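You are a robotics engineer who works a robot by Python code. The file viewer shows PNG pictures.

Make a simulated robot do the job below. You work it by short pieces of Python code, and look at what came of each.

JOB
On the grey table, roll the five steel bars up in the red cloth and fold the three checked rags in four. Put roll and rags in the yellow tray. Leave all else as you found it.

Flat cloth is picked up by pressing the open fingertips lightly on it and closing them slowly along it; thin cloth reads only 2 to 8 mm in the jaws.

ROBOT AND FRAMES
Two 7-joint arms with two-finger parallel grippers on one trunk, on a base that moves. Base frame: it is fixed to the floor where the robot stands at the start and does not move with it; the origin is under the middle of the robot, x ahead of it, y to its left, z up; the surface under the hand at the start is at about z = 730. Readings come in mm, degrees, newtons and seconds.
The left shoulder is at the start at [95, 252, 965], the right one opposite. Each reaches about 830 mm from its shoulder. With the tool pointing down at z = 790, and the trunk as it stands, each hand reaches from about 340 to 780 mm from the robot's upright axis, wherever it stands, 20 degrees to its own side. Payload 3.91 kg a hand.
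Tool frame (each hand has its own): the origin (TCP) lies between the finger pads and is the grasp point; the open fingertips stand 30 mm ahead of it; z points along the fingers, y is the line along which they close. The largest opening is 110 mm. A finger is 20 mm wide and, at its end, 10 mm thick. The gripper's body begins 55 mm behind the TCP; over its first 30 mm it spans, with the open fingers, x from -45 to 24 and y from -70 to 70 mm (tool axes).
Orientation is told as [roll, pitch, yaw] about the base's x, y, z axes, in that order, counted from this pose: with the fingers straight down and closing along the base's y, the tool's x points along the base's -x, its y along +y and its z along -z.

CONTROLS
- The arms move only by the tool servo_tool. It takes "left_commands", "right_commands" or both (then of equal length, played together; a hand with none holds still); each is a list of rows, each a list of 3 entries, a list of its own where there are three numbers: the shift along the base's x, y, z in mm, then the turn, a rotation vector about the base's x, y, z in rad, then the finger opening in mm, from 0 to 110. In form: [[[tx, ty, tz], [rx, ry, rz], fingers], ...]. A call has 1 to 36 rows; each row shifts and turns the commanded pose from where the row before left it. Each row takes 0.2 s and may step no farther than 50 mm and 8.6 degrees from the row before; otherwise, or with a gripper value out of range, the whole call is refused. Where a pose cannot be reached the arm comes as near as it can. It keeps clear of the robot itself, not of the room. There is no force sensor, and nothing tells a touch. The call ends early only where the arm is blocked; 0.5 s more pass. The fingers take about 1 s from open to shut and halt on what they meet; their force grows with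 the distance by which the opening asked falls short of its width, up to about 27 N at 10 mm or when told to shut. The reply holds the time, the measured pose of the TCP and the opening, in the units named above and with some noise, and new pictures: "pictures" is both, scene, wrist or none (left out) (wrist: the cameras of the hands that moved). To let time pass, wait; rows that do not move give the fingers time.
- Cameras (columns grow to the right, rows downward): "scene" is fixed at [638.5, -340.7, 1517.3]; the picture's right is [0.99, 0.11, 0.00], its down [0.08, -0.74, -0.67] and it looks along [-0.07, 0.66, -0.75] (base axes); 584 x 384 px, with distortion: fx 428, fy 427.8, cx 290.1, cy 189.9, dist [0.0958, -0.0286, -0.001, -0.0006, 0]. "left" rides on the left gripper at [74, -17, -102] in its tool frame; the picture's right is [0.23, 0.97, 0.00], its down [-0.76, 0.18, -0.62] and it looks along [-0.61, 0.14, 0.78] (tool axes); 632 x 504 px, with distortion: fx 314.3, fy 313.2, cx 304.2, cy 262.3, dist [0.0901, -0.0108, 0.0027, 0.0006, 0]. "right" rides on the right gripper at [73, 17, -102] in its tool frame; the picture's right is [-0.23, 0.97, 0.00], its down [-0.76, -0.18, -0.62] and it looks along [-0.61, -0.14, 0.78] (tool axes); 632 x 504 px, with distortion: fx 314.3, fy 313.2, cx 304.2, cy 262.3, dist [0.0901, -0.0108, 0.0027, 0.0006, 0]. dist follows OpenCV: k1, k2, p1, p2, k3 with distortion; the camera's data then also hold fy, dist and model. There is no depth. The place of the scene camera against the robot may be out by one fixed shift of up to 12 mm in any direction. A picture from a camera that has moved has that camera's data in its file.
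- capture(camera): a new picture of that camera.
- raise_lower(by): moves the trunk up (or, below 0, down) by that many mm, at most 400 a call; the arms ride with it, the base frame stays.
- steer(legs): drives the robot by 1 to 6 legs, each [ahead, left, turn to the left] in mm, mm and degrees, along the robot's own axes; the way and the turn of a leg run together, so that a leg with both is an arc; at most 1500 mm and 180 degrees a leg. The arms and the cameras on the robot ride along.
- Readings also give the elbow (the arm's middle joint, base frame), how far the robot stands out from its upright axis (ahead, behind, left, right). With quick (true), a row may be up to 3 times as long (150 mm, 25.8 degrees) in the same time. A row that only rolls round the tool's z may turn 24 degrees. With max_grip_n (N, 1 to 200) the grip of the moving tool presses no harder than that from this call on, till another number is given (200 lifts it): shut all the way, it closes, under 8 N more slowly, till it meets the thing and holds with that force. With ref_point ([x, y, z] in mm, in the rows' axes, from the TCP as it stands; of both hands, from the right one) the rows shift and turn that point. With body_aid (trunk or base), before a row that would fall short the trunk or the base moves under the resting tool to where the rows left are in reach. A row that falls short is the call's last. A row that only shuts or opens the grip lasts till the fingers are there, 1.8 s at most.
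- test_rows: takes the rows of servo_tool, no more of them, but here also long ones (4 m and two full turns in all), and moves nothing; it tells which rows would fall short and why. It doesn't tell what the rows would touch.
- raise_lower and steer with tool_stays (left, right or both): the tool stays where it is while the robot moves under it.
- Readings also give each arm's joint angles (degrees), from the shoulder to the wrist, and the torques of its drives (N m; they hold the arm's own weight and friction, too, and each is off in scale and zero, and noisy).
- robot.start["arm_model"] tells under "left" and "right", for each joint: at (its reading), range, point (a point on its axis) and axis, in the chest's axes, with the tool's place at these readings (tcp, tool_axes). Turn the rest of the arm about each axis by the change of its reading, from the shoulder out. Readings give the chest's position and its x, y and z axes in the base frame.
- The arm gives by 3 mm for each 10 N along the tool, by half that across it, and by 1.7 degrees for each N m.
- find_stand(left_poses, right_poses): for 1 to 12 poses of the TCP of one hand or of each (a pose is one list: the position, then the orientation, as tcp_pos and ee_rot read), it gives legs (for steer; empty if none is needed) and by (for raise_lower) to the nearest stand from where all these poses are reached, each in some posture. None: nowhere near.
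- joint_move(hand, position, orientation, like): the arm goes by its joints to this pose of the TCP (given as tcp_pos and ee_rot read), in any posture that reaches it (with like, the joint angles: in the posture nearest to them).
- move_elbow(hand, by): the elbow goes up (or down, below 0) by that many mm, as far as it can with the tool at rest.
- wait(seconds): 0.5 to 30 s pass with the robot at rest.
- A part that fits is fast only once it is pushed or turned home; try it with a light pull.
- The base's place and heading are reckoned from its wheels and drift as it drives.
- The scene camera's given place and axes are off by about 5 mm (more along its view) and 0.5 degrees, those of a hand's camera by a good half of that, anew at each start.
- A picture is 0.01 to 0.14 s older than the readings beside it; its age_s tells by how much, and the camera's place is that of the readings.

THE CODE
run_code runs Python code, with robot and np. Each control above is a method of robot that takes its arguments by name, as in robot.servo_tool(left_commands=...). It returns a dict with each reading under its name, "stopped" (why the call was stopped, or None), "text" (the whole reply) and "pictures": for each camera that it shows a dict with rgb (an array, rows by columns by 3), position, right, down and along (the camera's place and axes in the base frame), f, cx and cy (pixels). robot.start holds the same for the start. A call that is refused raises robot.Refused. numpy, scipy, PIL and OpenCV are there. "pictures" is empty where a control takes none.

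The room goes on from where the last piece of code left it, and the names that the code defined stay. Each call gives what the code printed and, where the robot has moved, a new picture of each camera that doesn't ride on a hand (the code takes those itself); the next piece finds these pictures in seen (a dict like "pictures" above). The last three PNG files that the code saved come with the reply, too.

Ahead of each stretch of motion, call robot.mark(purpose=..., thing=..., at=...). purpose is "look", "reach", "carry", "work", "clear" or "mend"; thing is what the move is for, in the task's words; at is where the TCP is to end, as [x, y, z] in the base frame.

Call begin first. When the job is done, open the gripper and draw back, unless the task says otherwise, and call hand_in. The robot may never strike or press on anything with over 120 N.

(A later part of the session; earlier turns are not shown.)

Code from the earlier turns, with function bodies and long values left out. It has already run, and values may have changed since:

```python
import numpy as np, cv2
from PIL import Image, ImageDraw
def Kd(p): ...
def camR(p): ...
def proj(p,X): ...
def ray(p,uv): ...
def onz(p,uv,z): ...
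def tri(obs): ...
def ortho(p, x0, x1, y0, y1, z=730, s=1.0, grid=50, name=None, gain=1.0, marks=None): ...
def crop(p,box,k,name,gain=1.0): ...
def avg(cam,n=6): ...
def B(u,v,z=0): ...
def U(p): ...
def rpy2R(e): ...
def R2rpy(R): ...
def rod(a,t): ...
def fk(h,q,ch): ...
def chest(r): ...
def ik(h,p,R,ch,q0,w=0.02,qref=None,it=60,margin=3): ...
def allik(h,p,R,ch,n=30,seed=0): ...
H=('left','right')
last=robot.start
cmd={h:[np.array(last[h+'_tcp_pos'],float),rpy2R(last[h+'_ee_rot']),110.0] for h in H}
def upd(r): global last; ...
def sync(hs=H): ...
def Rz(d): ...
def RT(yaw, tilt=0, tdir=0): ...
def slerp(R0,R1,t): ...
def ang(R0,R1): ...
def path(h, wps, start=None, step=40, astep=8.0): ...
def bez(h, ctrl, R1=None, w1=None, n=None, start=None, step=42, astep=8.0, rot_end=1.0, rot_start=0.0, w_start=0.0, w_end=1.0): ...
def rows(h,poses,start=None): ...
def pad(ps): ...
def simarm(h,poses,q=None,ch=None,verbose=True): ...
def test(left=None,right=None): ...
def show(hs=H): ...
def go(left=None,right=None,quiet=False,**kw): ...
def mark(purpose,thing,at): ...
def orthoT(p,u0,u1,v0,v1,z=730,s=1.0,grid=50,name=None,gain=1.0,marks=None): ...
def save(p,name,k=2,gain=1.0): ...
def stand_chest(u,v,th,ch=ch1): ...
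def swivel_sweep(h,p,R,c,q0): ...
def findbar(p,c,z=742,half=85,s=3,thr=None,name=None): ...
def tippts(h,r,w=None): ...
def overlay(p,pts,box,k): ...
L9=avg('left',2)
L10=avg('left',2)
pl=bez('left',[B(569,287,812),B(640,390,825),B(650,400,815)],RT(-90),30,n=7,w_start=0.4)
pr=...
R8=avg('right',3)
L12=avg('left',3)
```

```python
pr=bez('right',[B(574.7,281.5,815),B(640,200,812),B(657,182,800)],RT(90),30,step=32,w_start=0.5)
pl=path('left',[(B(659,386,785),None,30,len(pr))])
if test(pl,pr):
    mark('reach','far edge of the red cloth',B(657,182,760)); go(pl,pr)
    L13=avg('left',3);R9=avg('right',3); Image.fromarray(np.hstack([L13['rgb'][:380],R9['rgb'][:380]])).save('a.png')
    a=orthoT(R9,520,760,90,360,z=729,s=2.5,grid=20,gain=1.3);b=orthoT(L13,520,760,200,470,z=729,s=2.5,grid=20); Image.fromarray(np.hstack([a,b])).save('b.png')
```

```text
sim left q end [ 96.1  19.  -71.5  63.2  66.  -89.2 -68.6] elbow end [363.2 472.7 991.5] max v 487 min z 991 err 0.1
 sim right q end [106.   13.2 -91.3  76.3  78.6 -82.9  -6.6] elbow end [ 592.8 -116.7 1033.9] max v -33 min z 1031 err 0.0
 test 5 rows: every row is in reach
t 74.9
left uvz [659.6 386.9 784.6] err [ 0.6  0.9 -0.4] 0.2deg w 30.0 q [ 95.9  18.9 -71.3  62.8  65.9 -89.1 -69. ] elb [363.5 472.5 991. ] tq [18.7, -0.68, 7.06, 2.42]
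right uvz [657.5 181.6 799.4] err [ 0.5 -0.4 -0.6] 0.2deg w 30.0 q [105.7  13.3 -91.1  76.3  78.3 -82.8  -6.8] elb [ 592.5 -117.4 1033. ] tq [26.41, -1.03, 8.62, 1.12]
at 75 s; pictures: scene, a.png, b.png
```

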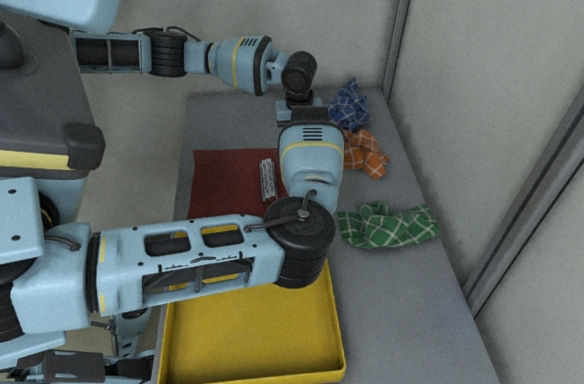

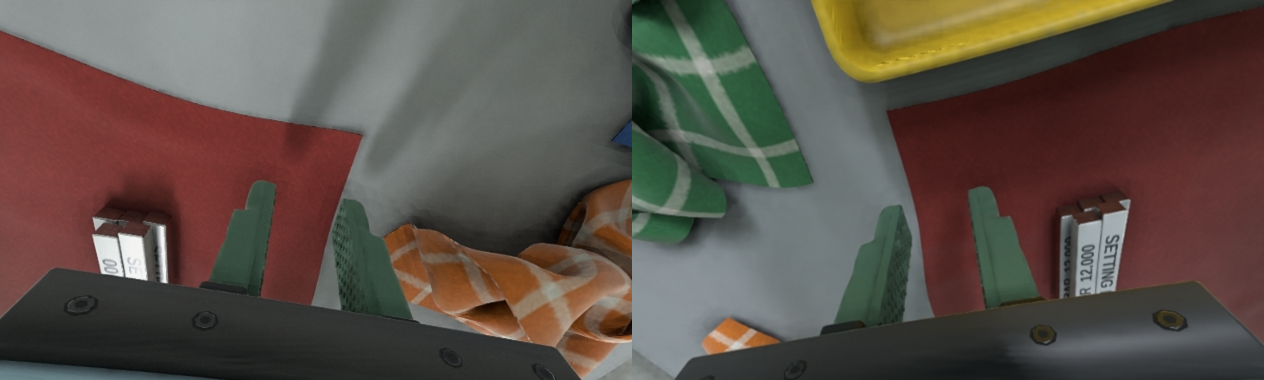

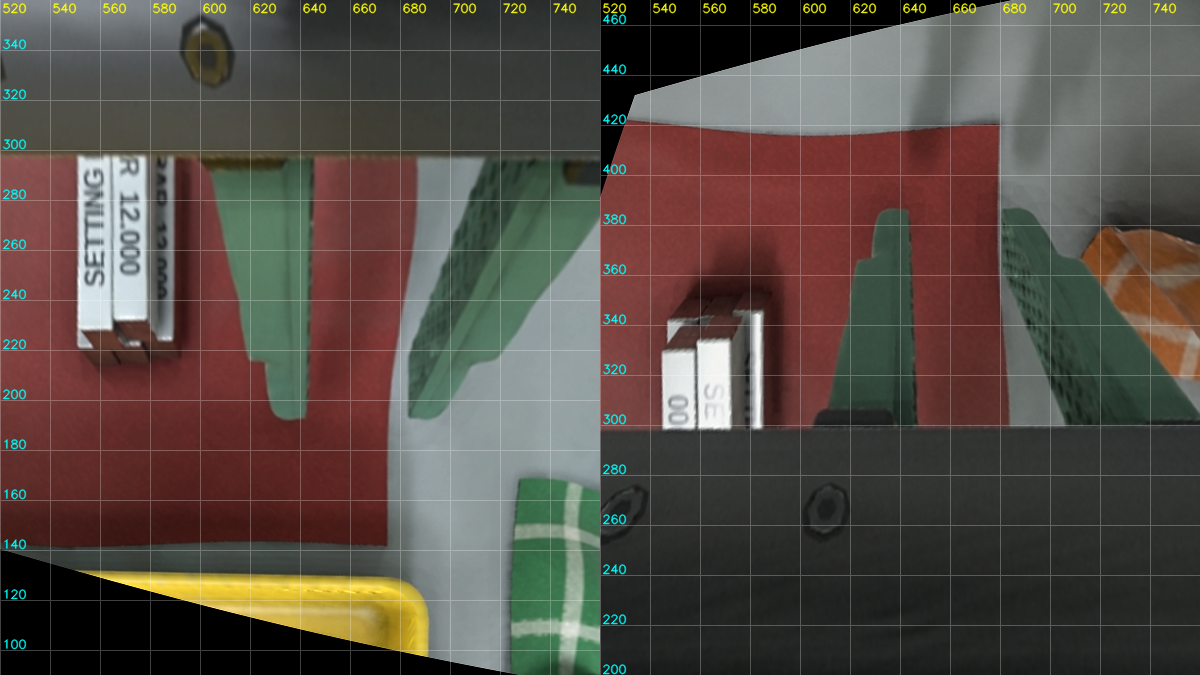

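```python
def zerr(h): return last[h+'_tcp_pos'][2]-cmd[h][0][2]
pl=path('left',[(B(658.5,386,772),None,30,2),(None,None,None,1),(B(658.5,386,759.5),None,30,2)])
pr=path('right',[(B(654,180,772),None,30,2),(None,None,None,1),(B(654,180,759.5),None,30,2)])
go(pl,pr)
for k in range(3):
    mv={h:path(h,[(cmd[h][0]-[0,0,1.5],None,None,1)]) for h in H if zerr(h)<1.0}
    if not mv: break
    go(**mv)
L14=avg('left',3);R10=avg('right',3); Image.fromarray(np.hstack([L14['rgb'][:380],R10['rgb'][:380]])).save('a.png')
```

```text
t 76.4
left uvz [659.6 386.3 759.8] err [1.1 0.3 0.3] 0.2deg w 30.0 q [ 94.   17.8 -71.8  60.1  64.7 -86.5 -70.2] elb [362.3 465.5 980.8] tq [17.82, -0.34, 6.6, 2.91]
right uvz [654.1 180.1 759.5] err [0.1 0.1 0. ] 0.2deg w 30.0 q [102.7  12.5 -93.6  73.9  76.5 -78.7  -7.4] elb [ 586.8 -114.2 1015.1] tq [26.22, -1.4, 8.44, 1.5]
t 76.8
left uvz [659.6 386.3 759.7] err [1.1 0.3 1.7] 0.2deg w 30.0 q [ 94.   17.8 -71.8  60.1  64.7 -86.4 -70.2] elb [362.3 465.5 980.8] tq [16.45, -0.64, 5.85, 2.44]
right uvz [654.  180.1 759.2] err [0.  0.1 1.2] 0.2deg w 30.0 q [102.7  12.5 -93.7  73.8  76.4 -78.7  -7.4] elb [ 586.8 -114.2 1015.1] tq [25.04, -1.78, 7.59, 1.12]
at 77 s; pictures: scene, a.png
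```

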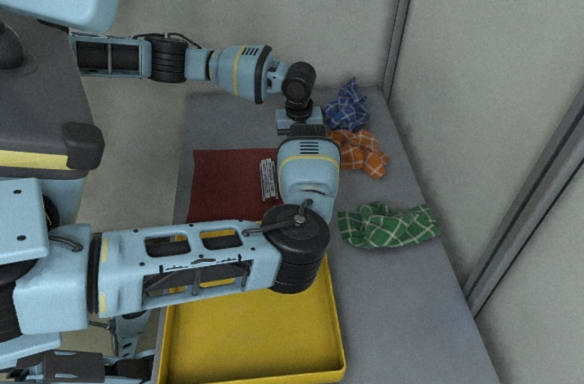

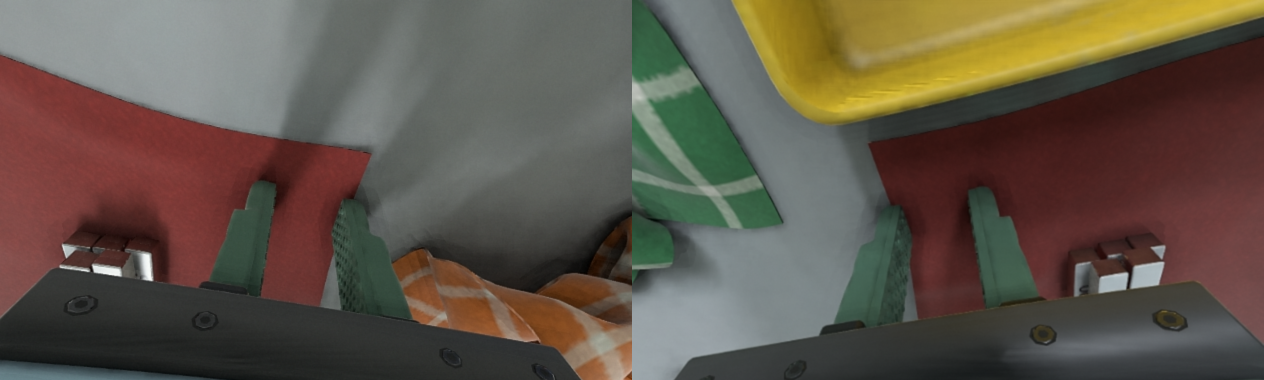

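```python
pl=path('left',[(B(658.5-11,386,758),None,0,7),(None,None,0,1)])
pr=path('right',[(B(654-11,180,757.8),None,0,7),(None,None,0,1)])
go(pl,pr)
L15=avg('left',3);R11=avg('right',3)
def two(a,b,box=(150,80,470,320),k=2.2,name='a.png',g=1.2):
    Image.fromarray(np.hstack([np.array(crop(x,box,k,'tmp.jpg',g)) for x in (a,b)])).save(name)
two(L15,R11)
```

```text
t 78.7
left uvz [649.1 386.1 759.7] err [1.6 0.1 1.7] 0.5deg w 6.6 q [ 93.   20.  -71.6  64.5  64.5 -86.7 -68.3] elb [354.1 475.3 976.9] tq [15.69, 0.36, 5.54, 1.93]
right uvz [643.9 180.  759.1] err [ 0.9 -0.   1.3] 0.2deg w 1.8 q [102.4  12.9 -93.7  76.2  75.9 -79.   -5.4] elb [ 587.4 -117.3 1014. ] tq [23.99, -0.58, 7.05, 1.75]
at 79 s; pictures: scene, a.png
```

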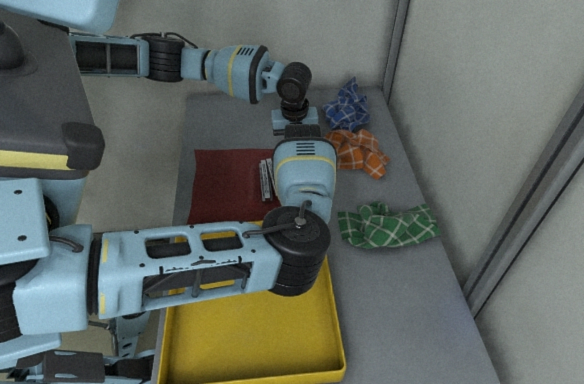

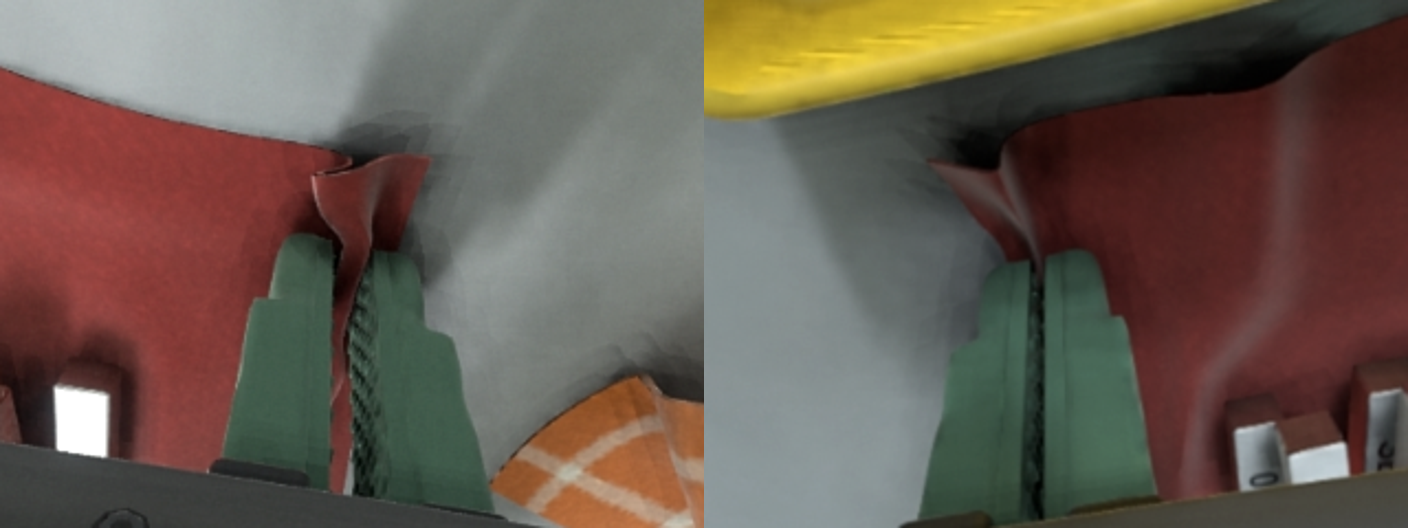

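```python
two(L15,R11,box=(0,80,632,330),k=1.2,name='a.png')
S=avg('scene',8); crop(S,(220,130,330,230),9,'b.png',1.5)
a=orthoT(R11,480,720,120,300,z=742,s=3,grid=20,gain=1.3);b=orthoT(L15,480,720,270,450,z=742,s=3,grid=20); Image.fromarray(np.vstack([b,a])).save('c.png')
r=robot.wait(seconds=0.5); upd(r); print(r['time']); show()
```

```text
82.2
left uvz [649.1 386.2 759.7] err [1.6 0.2 1.7] 0.5deg w 6.6 q [ 93.   20.  -71.6  64.5  64.5 -86.7 -68.3] elb [354.1 475.3 976.9] tq [15.9, 0.52, 5.8, 1.97]
right uvz [643.9 180.  759.1] err [ 0.9 -0.   1.3] 0.2deg w 1.8 q [102.4  12.9 -93.7  76.3  75.9 -79.   -5.4] elb [ 587.4 -117.3 1014. ] tq [24.03, -0.46, 7.61, 1.02]
at 82 s; pictures: scene, a.png, b.png, c.png
```

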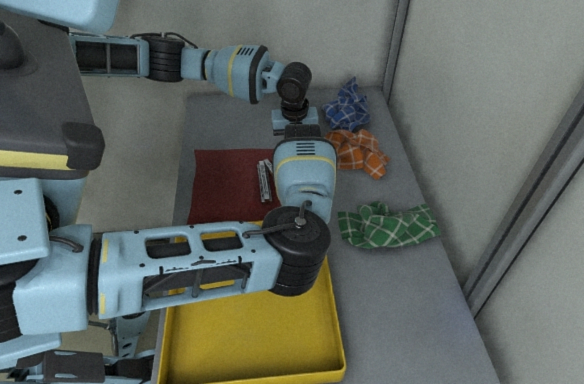

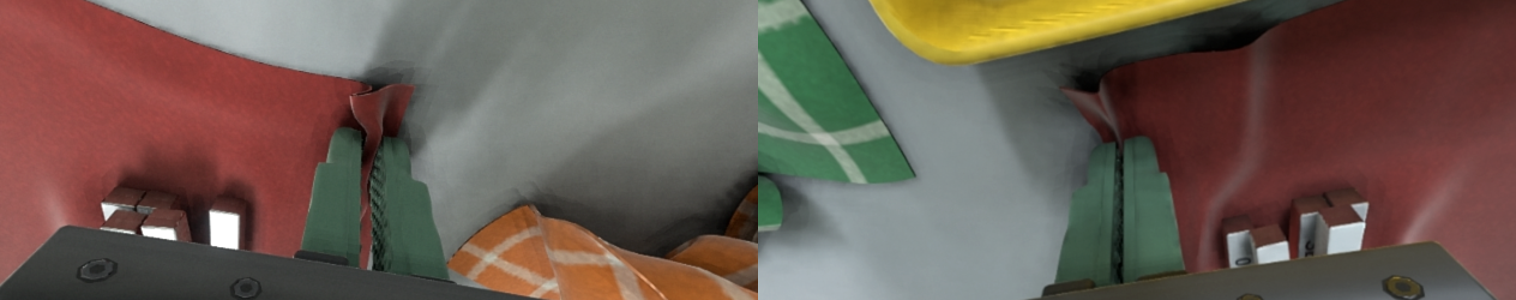

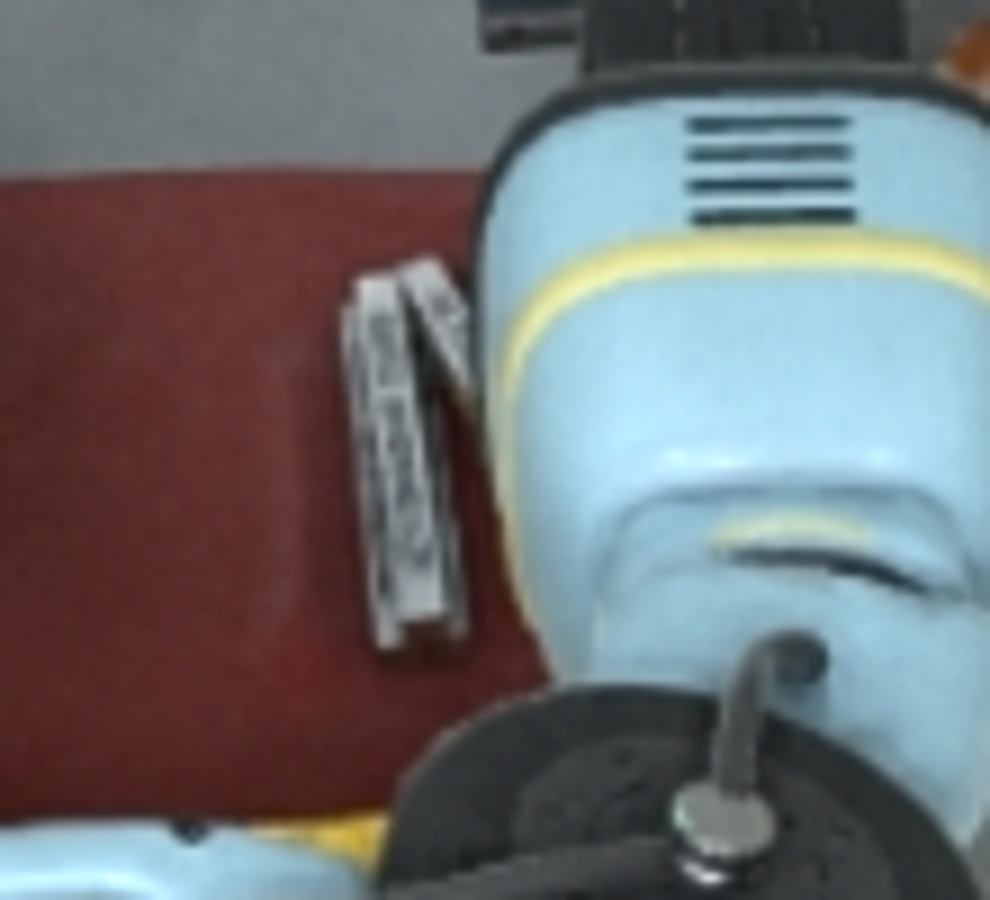

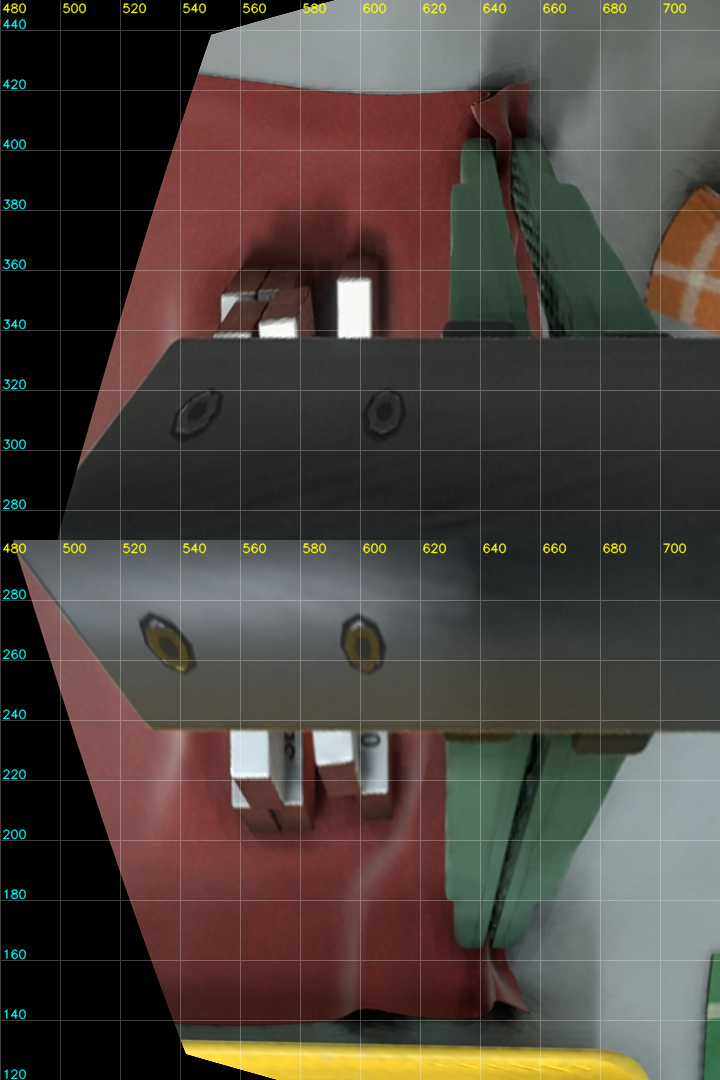

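```python
def tp(u,v,z,R): return B(u,v,z)-30*R[:,2]
def tipof(h): return U(cmd[h][0]+30*cmd[h][1][:,2])
def tpath(h,wps,start=None,**kw):
    # wps: (u,v,z of the fingertips,R,width[,n])
    return path(h,[(tp(w[0],w[1],w[2],w[3]),w[3])+tuple(w[4:]) for w in wps],start=start,**kw)
arc=[(643,745,3),(632,761,10),(615,771,18),(595,774,26),(575,772,33)]
pl=tpath('left',[(u+2,386,z,RT(-90,t,0),0,1) for u,z,t in arc])
pr=tpath('right',[(u,180,z,RT(90,t,0),0,1) for u,z,t in arc])
if test(pl,pr):
    mark('work','red cloth',pl[-1][0]); go(pl,pr)
    L16=avg('left',2);R12=avg('right',2); two(L16,R12,box=(0,0,632,350),k=1.2,name='a.png')
    S=avg('scene',4); crop(S,(180,110,340,250),6,'b.png',1.5)
```

```text
sim left q end [ 79.3  47.8 -69.4 115.1  39.  -67.8 -43. ] elbow end [213.  574.8 962.4] max v 575 min z 962 err 0.1
 sim right q end [ 108.4    7.7 -107.   106.4   46.6  -94.1   34.3] elbow end [ 586.1  -86.7 1040.1] max v -87 min z 1024 err 0.1
 test 5 rows: every row is in reach
t 85.0
left uvz [560.9 385.5 797.8] err [ 0.2 -0.5  0.6] 0.4deg w 6.6 q [ 80.4  48.2 -70.7 115.4  39.  -67.  -42.1] elb [214.1 576.5 965.1] tq [13.38, 3.3, 8.27, 2.34]
right uvz [559.5 180.  797.4] err [0.9 0.  0.2] 0.3deg w 1.8 q [ 108.2    7.7 -106.5  106.3   46.5  -94.6   34.1] elb [ 586.5  -86.6 1038. ] tq [22.52, -0.32, 7.91, 1.23]
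at 85 s; pictures: scene, a.png, b.png
```

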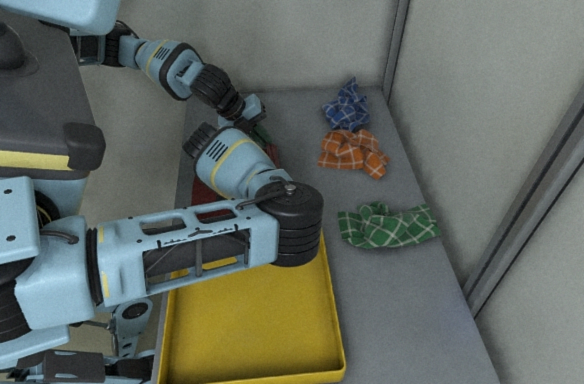

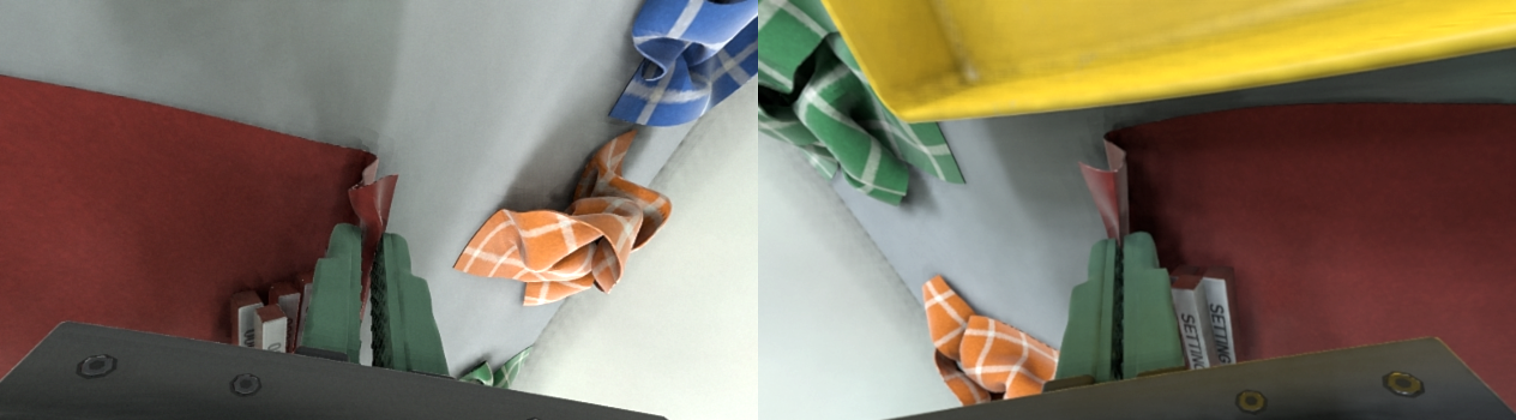

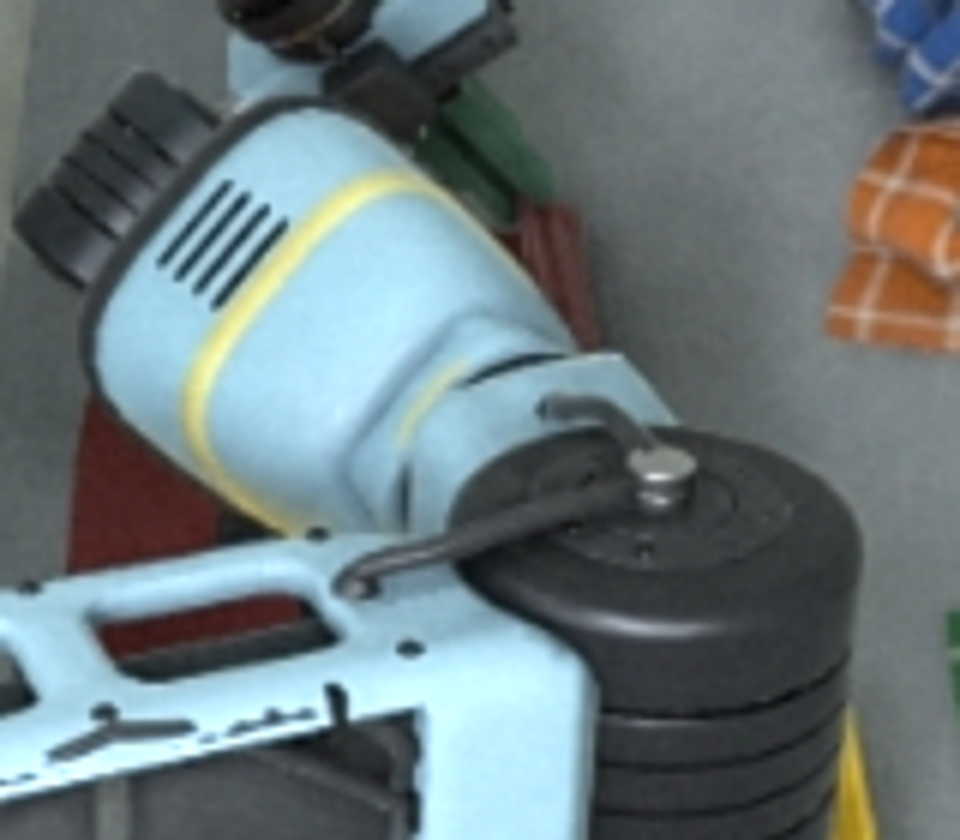

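```python
a=orthoT(R12,480,720,120,300,z=742,s=3,grid=20,gain=1.6);b=orthoT(L16,480,720,270,450,z=742,s=3,grid=20,gain=1.2); Image.fromarray(np.vstack([b,a])).save('a.png')
two(L16,R12,box=(180,100,440,310),k=3,name='b.png',g=1.4)
```

```text
at 85 s; pictures: a.png, b.png
```

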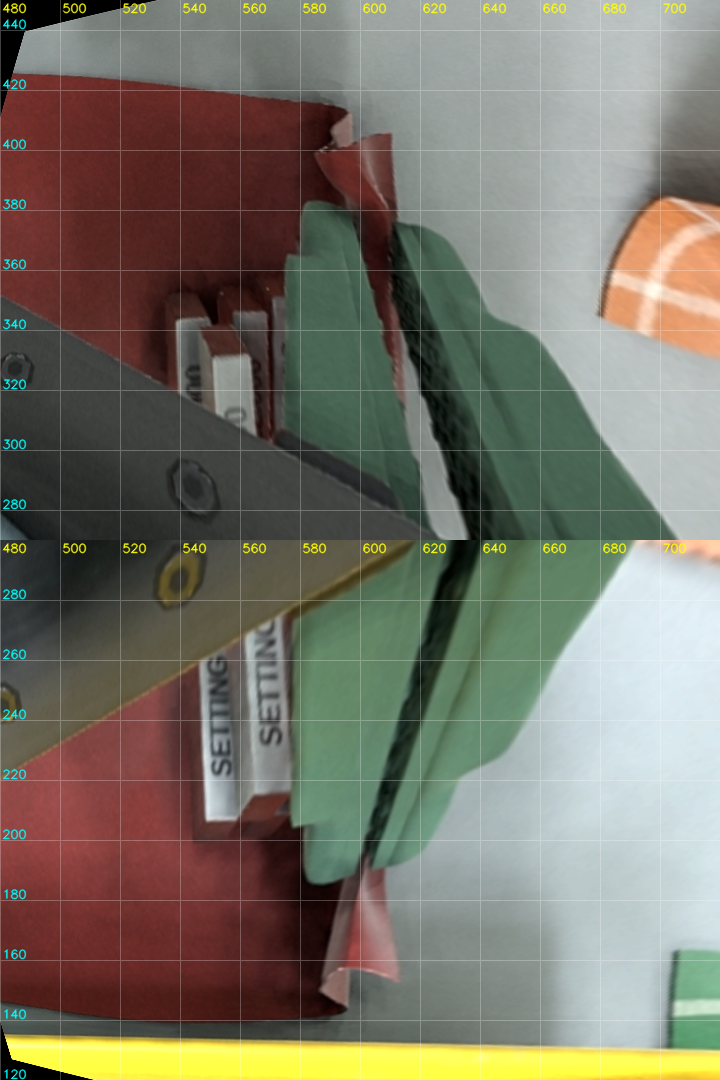

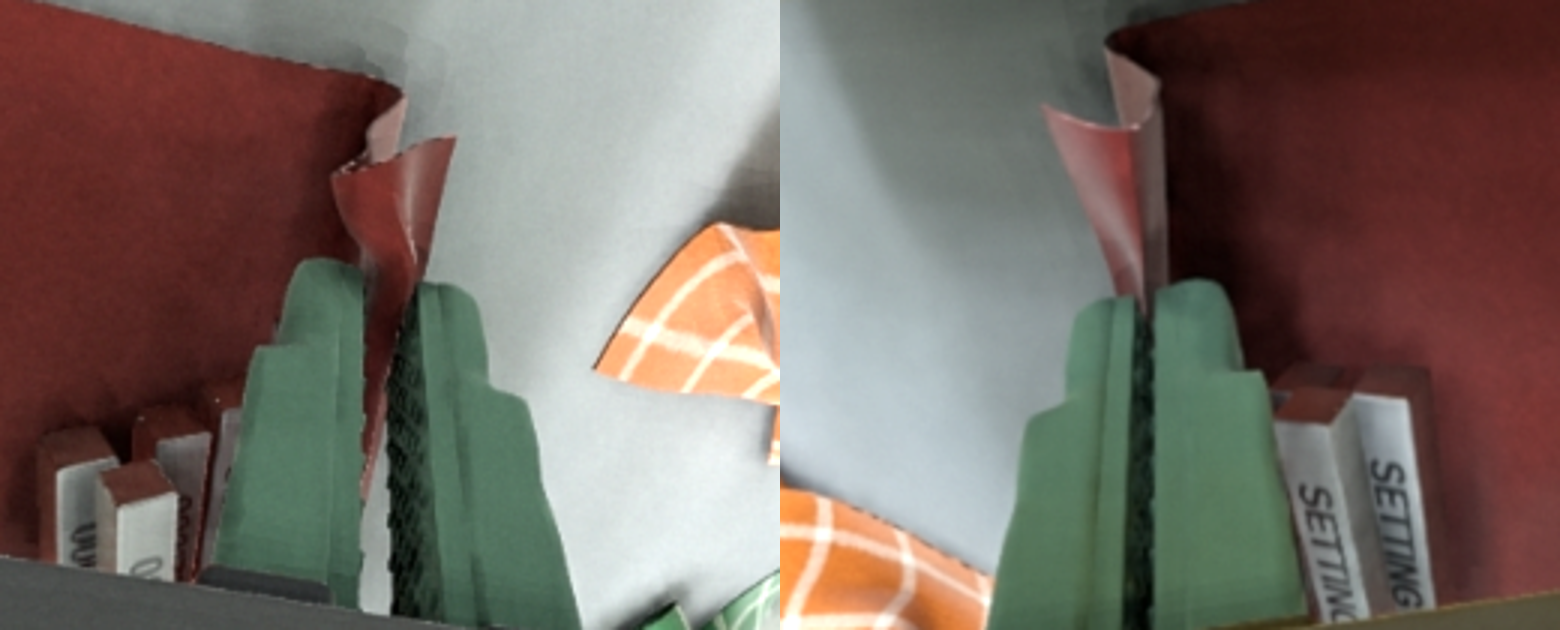

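```python
arc=[(560,769,35),(546,764,37),(535,756,38),(529,747,38)]
pl=tpath('left',[(u,386,z,RT(-90,t,0),0,1) for u,z,t in arc])
pr=tpath('right',[(u+3,180,z,RT(90,t,0),0,1) for u,z,t in arc])
if test(pl,pr):
    mark('work','red cloth',pl[-1][0]); go(pl,pr)
    L17=avg('left',2);R13=avg('right',2); two(L17,R13,box=(120,60,480,330),k=2.2,name='a.png',g=1.4)
    a=orthoT(R13,440,680,120,300,z=742,s=3,grid=20,gain=1.6);b=orthoT(L17,440,680,270,450,z=742,s=3,grid=20,gain=1.2); Image.fromarray(np.vstack([b,a])).save('c.png')
    S=avg('scene',4); crop(S,(180,110,340,250),6,'b.png',1.5)
```

```text
sim left q end [ 71.7  55.1 -71.9 123.6  26.1 -61.2 -35.1] elbow end [163.4 588.1 958.3] max v 588 min z 958 err 0.0
 sim right q end [ 104.3    2.  -111.7  108.2   40.3 -100.4   42.7] elbow end [ 569.5  -58.  1013.5] max v -58 min z 1013 err 0.0
 test 4 rows: every row is in reach
t 88.8
left uvz [511.1 386.  770.4] err [ 0.6 -0.  -0.2] 0.2deg w 6.6 q [ 71.7  55.  -71.7 123.4  26.4 -61.1 -35.5] elb [163.2 587.5 958. ] tq [10.23, 5.94, 7.82, 2.89]
right uvz [514.3 180.6 771.4] err [0.8 0.6 0.8] 0.2deg w 1.8 q [ 104.9    1.8 -111.9  108.1   40.9 -100.1   42.7] elb [ 569.7  -56.9 1016. ] tq [20.33, -0.77, 7.49, 1.93]
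at 90 s; pictures: scene, a.png, c.png, b.png
```

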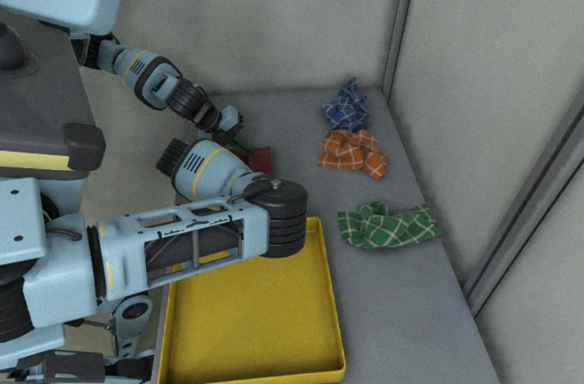

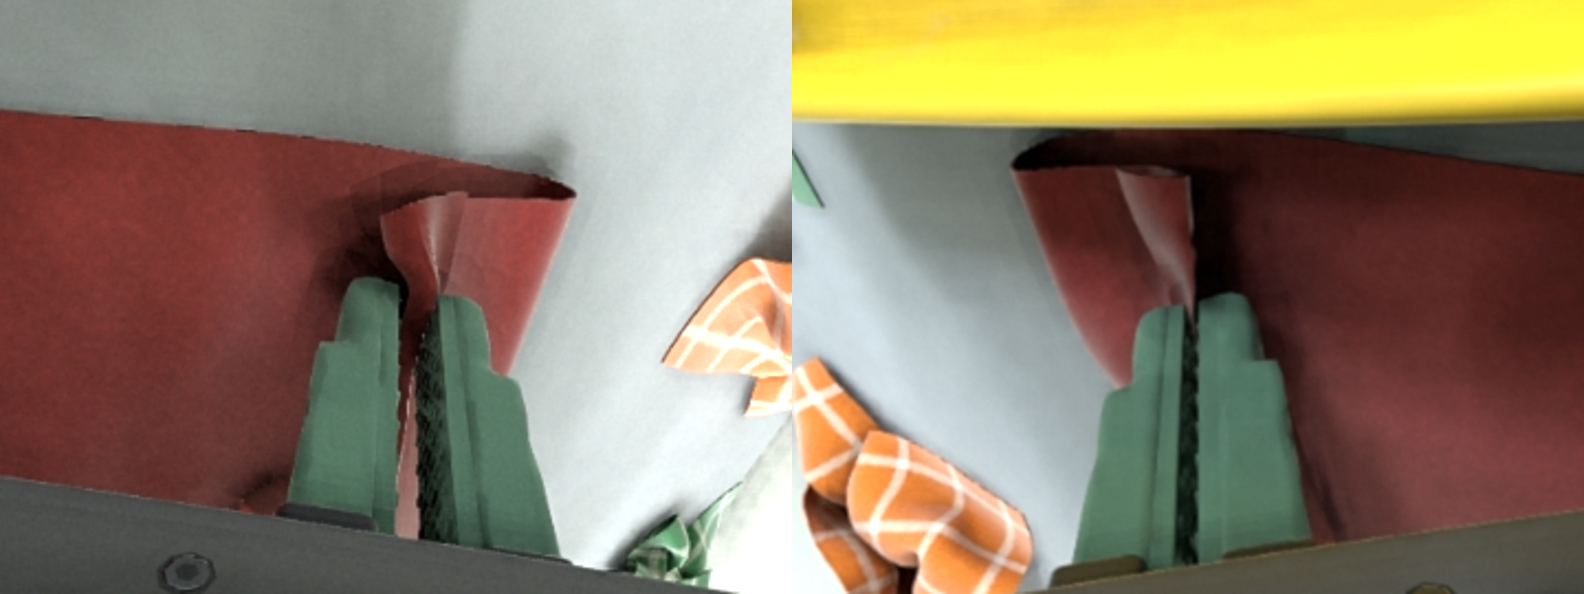

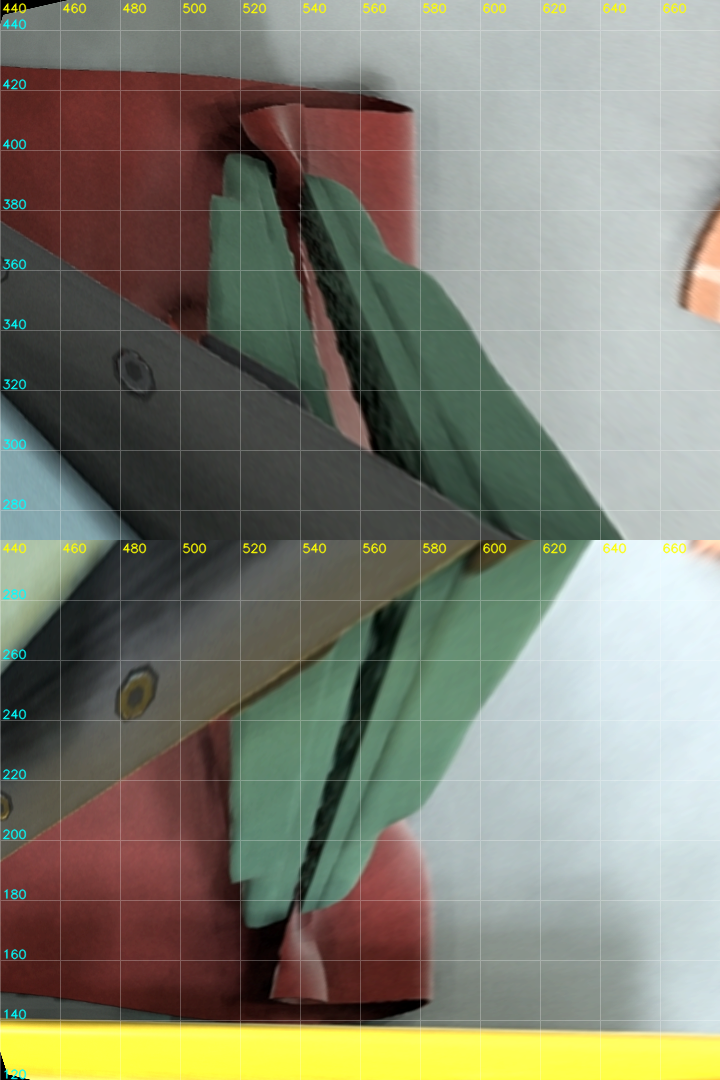

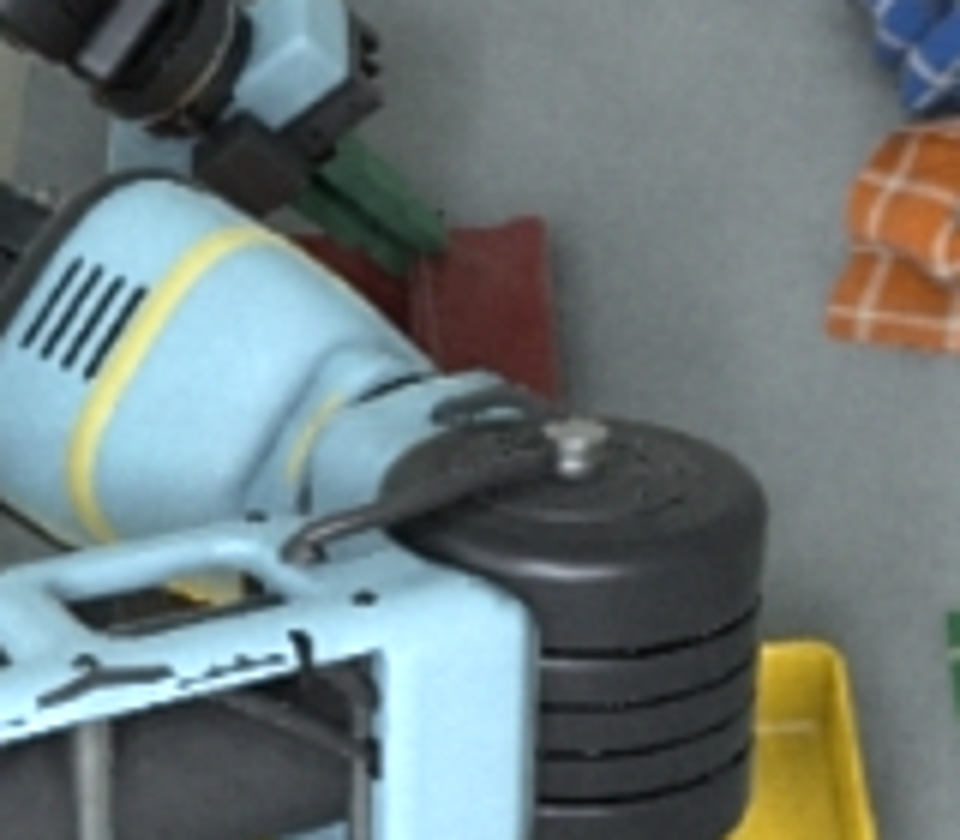

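```python
def rel(h,v,yaw,du):
    p=tpath(h,[(527+du,v,748,RT(yaw,38,0),22,2),(500+du,v,749,RT(yaw,36,0),24,2)])
    p+=bez(h,[tp(470+du,v,775,RT(yaw,20,0)),B(450+du,v,830)],RT(yaw),30,start=p[-1],n=5)
    return p
pl=rel('left',386,-90,0); pr=rel('right',180,90,3)
if test(pl,pr):
    mark('clear','red cloth',pl[-1][0]); go(pl,pr)
    L18=avg('left',2);R14=avg('right',2); two(L18,R14,box=(0,0,632,350),k=1.25,name='a.png',g=1.3)
    a=orthoT(R14,340,640,120,330,z=738,s=3,grid=20,gain=1.6);b=orthoT(L18,340,640,240,450,z=738,s=3,grid=20,gain=1.2); Image.fromarray(np.vstack([b,a])).save('c.png')
    S=avg('scene',4); crop(S,(180,110,340,250),6,'b.png',1.5)
```

```text
sim left q end [ 88.2  50.6 -69.9 121.2  71.3 -95.9 -43.2] elbow end [219.3 589.8 998.1] max v 598 min z 958 err 0.0
 sim right q end [102.   10.  -89.9 111.2  73.2 -93.3  30.2] elbow end [ 582.7  -99.9 1010.8] max v -49 min z 1009 err 0.0
 test 9 rows: every row is in reach
t 94.0
left uvz [450.8 386.  829.8] err [ 0.8 -0.  -0.2] 0.2deg w 29.7 q [ 87.2  50.4 -69.  121.1  70.7 -96.3 -43.7] elb [218.4 588.8 996.1] tq [12.31, 2.12, 7.53, 1.93]
right uvz [453.8 179.9 830.9] err [ 0.8 -0.1  0.9] 0.3deg w 29.1 q [101.3  10.1 -89.4 111.1  72.9 -93.6  29.6] elb [ 582.3 -101.1 1008.9] tq [20.67, -1.68, 8.55, 2.11]
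at 95 s; pictures: scene, a.png, c.png, b.png
```

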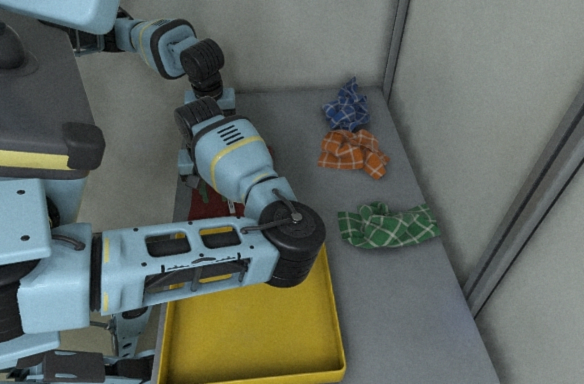

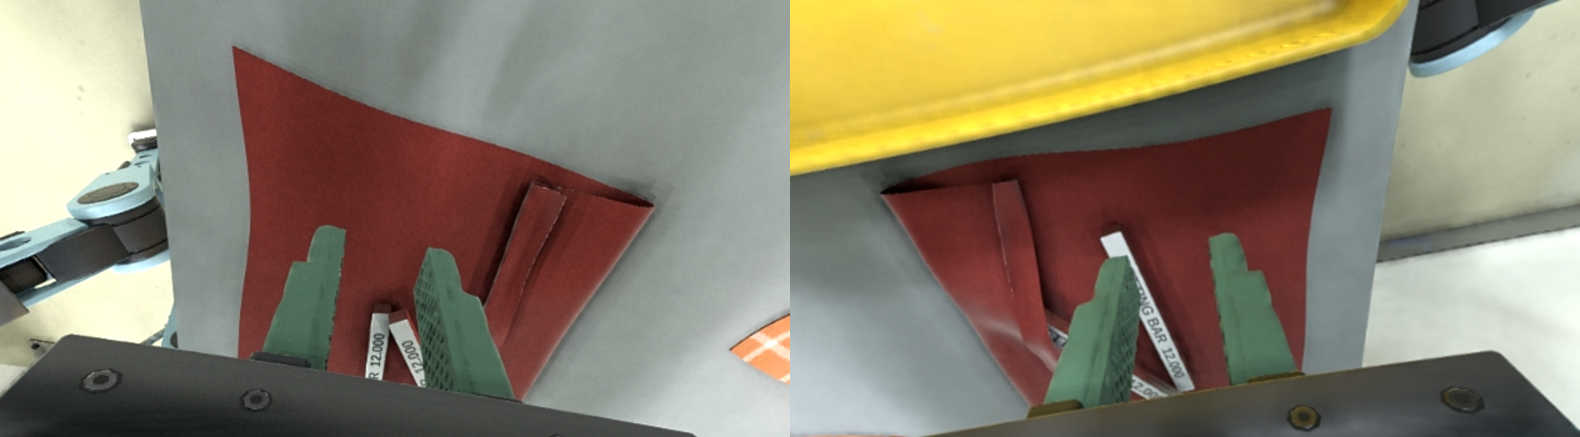

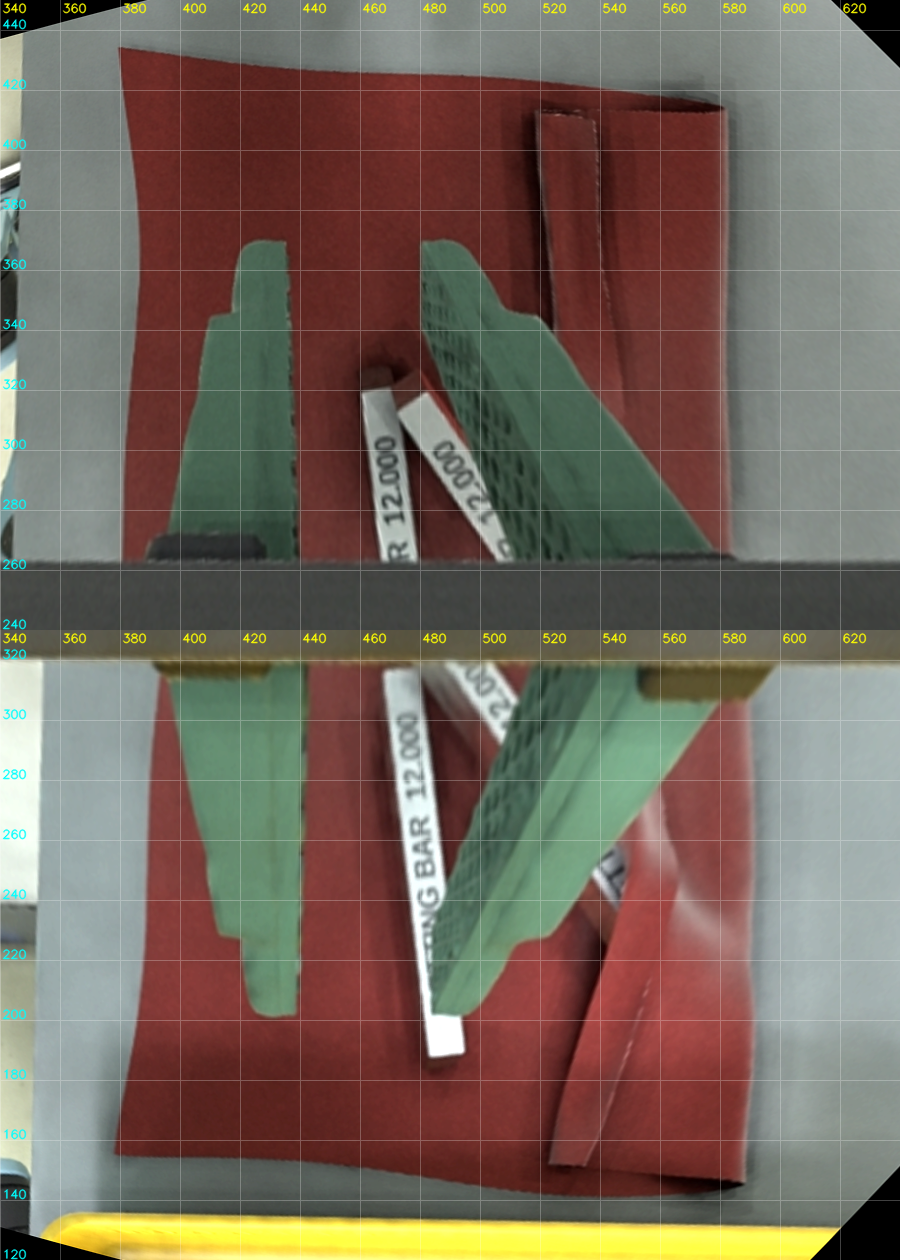

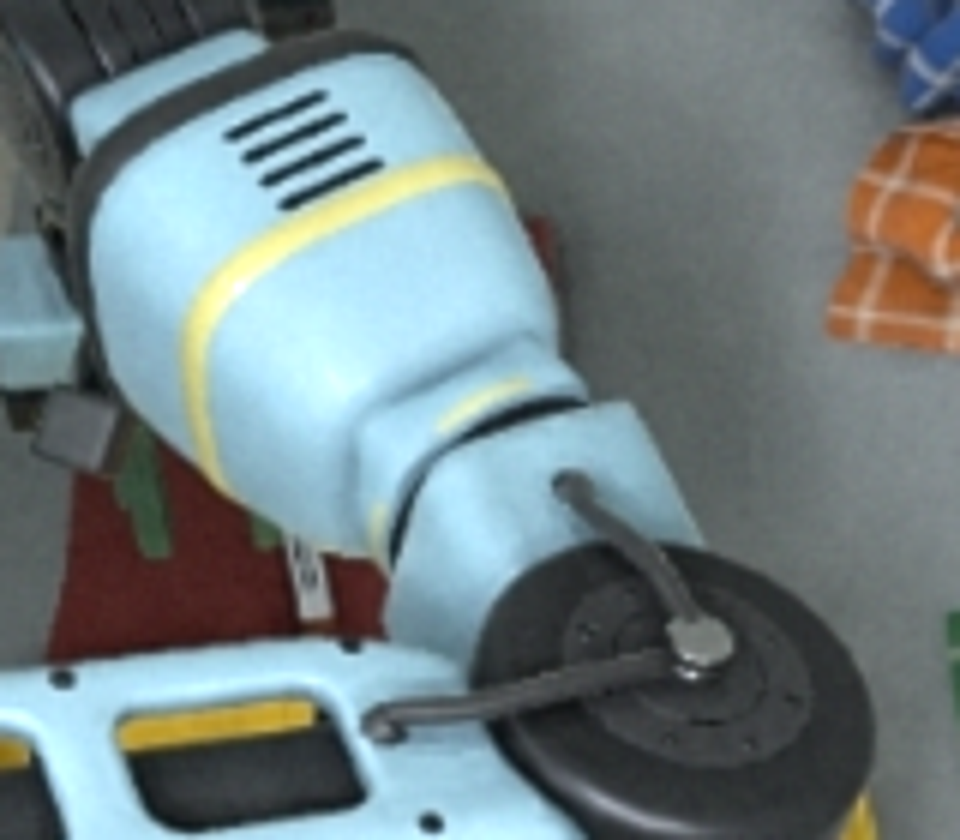

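```python
mark('mend','steel bars',cmd['left'][0])
pl=path('left',[(B(500,370,850),RT(-90),100,4)])
pr=path('right',[(B(500,150,860),RT(90),100,4)])
if test(pl,pr):
    go(pl,pr)
    L19=avg('left',2);R15=avg('right',2); two(L19,R15,box=(100,0,550,350),k=1.8,name='a.png',g=1.3)
    a=orthoT(R15,340,640,120,330,z=741,s=3,grid=20,gain=1.4);b=orthoT(L19,340,640,210,450,z=741,s=3,grid=20,gain=1.2); Image.fromarray(np.vstack([b,a])).save('c.png')
```

```text
sim left q end [ 91.9  42.  -68.5 112.1  72.4 -99.5 -44.6] elbow end [265.8 566.6 998.2] max v 584 min z 996 err 0.0
 sim right q end [104.6  17.7 -86.  112.8  77.1 -94.9  23.6] elbow end [ 595.8 -142.7 1030.5] max v -111 min z 1014 err 0.0
 test 4 rows: every row is in reach
t 96.2
left uvz [500.8 370.3 849.9] err [ 0.8  0.3 -0.1] 0.1deg w 100.5 q [ 92.8  42.3 -69.8 111.9  72.9 -98.6 -44.7] elb [ 266.4  568.  1002.1] tq [14.21, 1.71, 8.42, 2.32]
right uvz [501.3 149.8 860. ] err [ 1.3 -0.2  0. ] 0.2deg w 99.6 q [105.   17.9 -86.4 112.8  77.4 -94.2  23.4] elb [ 596.3 -144.7 1032.9] tq [22.69, -1.17, 8.79, 1.65]
at 96 s; pictures: scene, a.png, c.png
```

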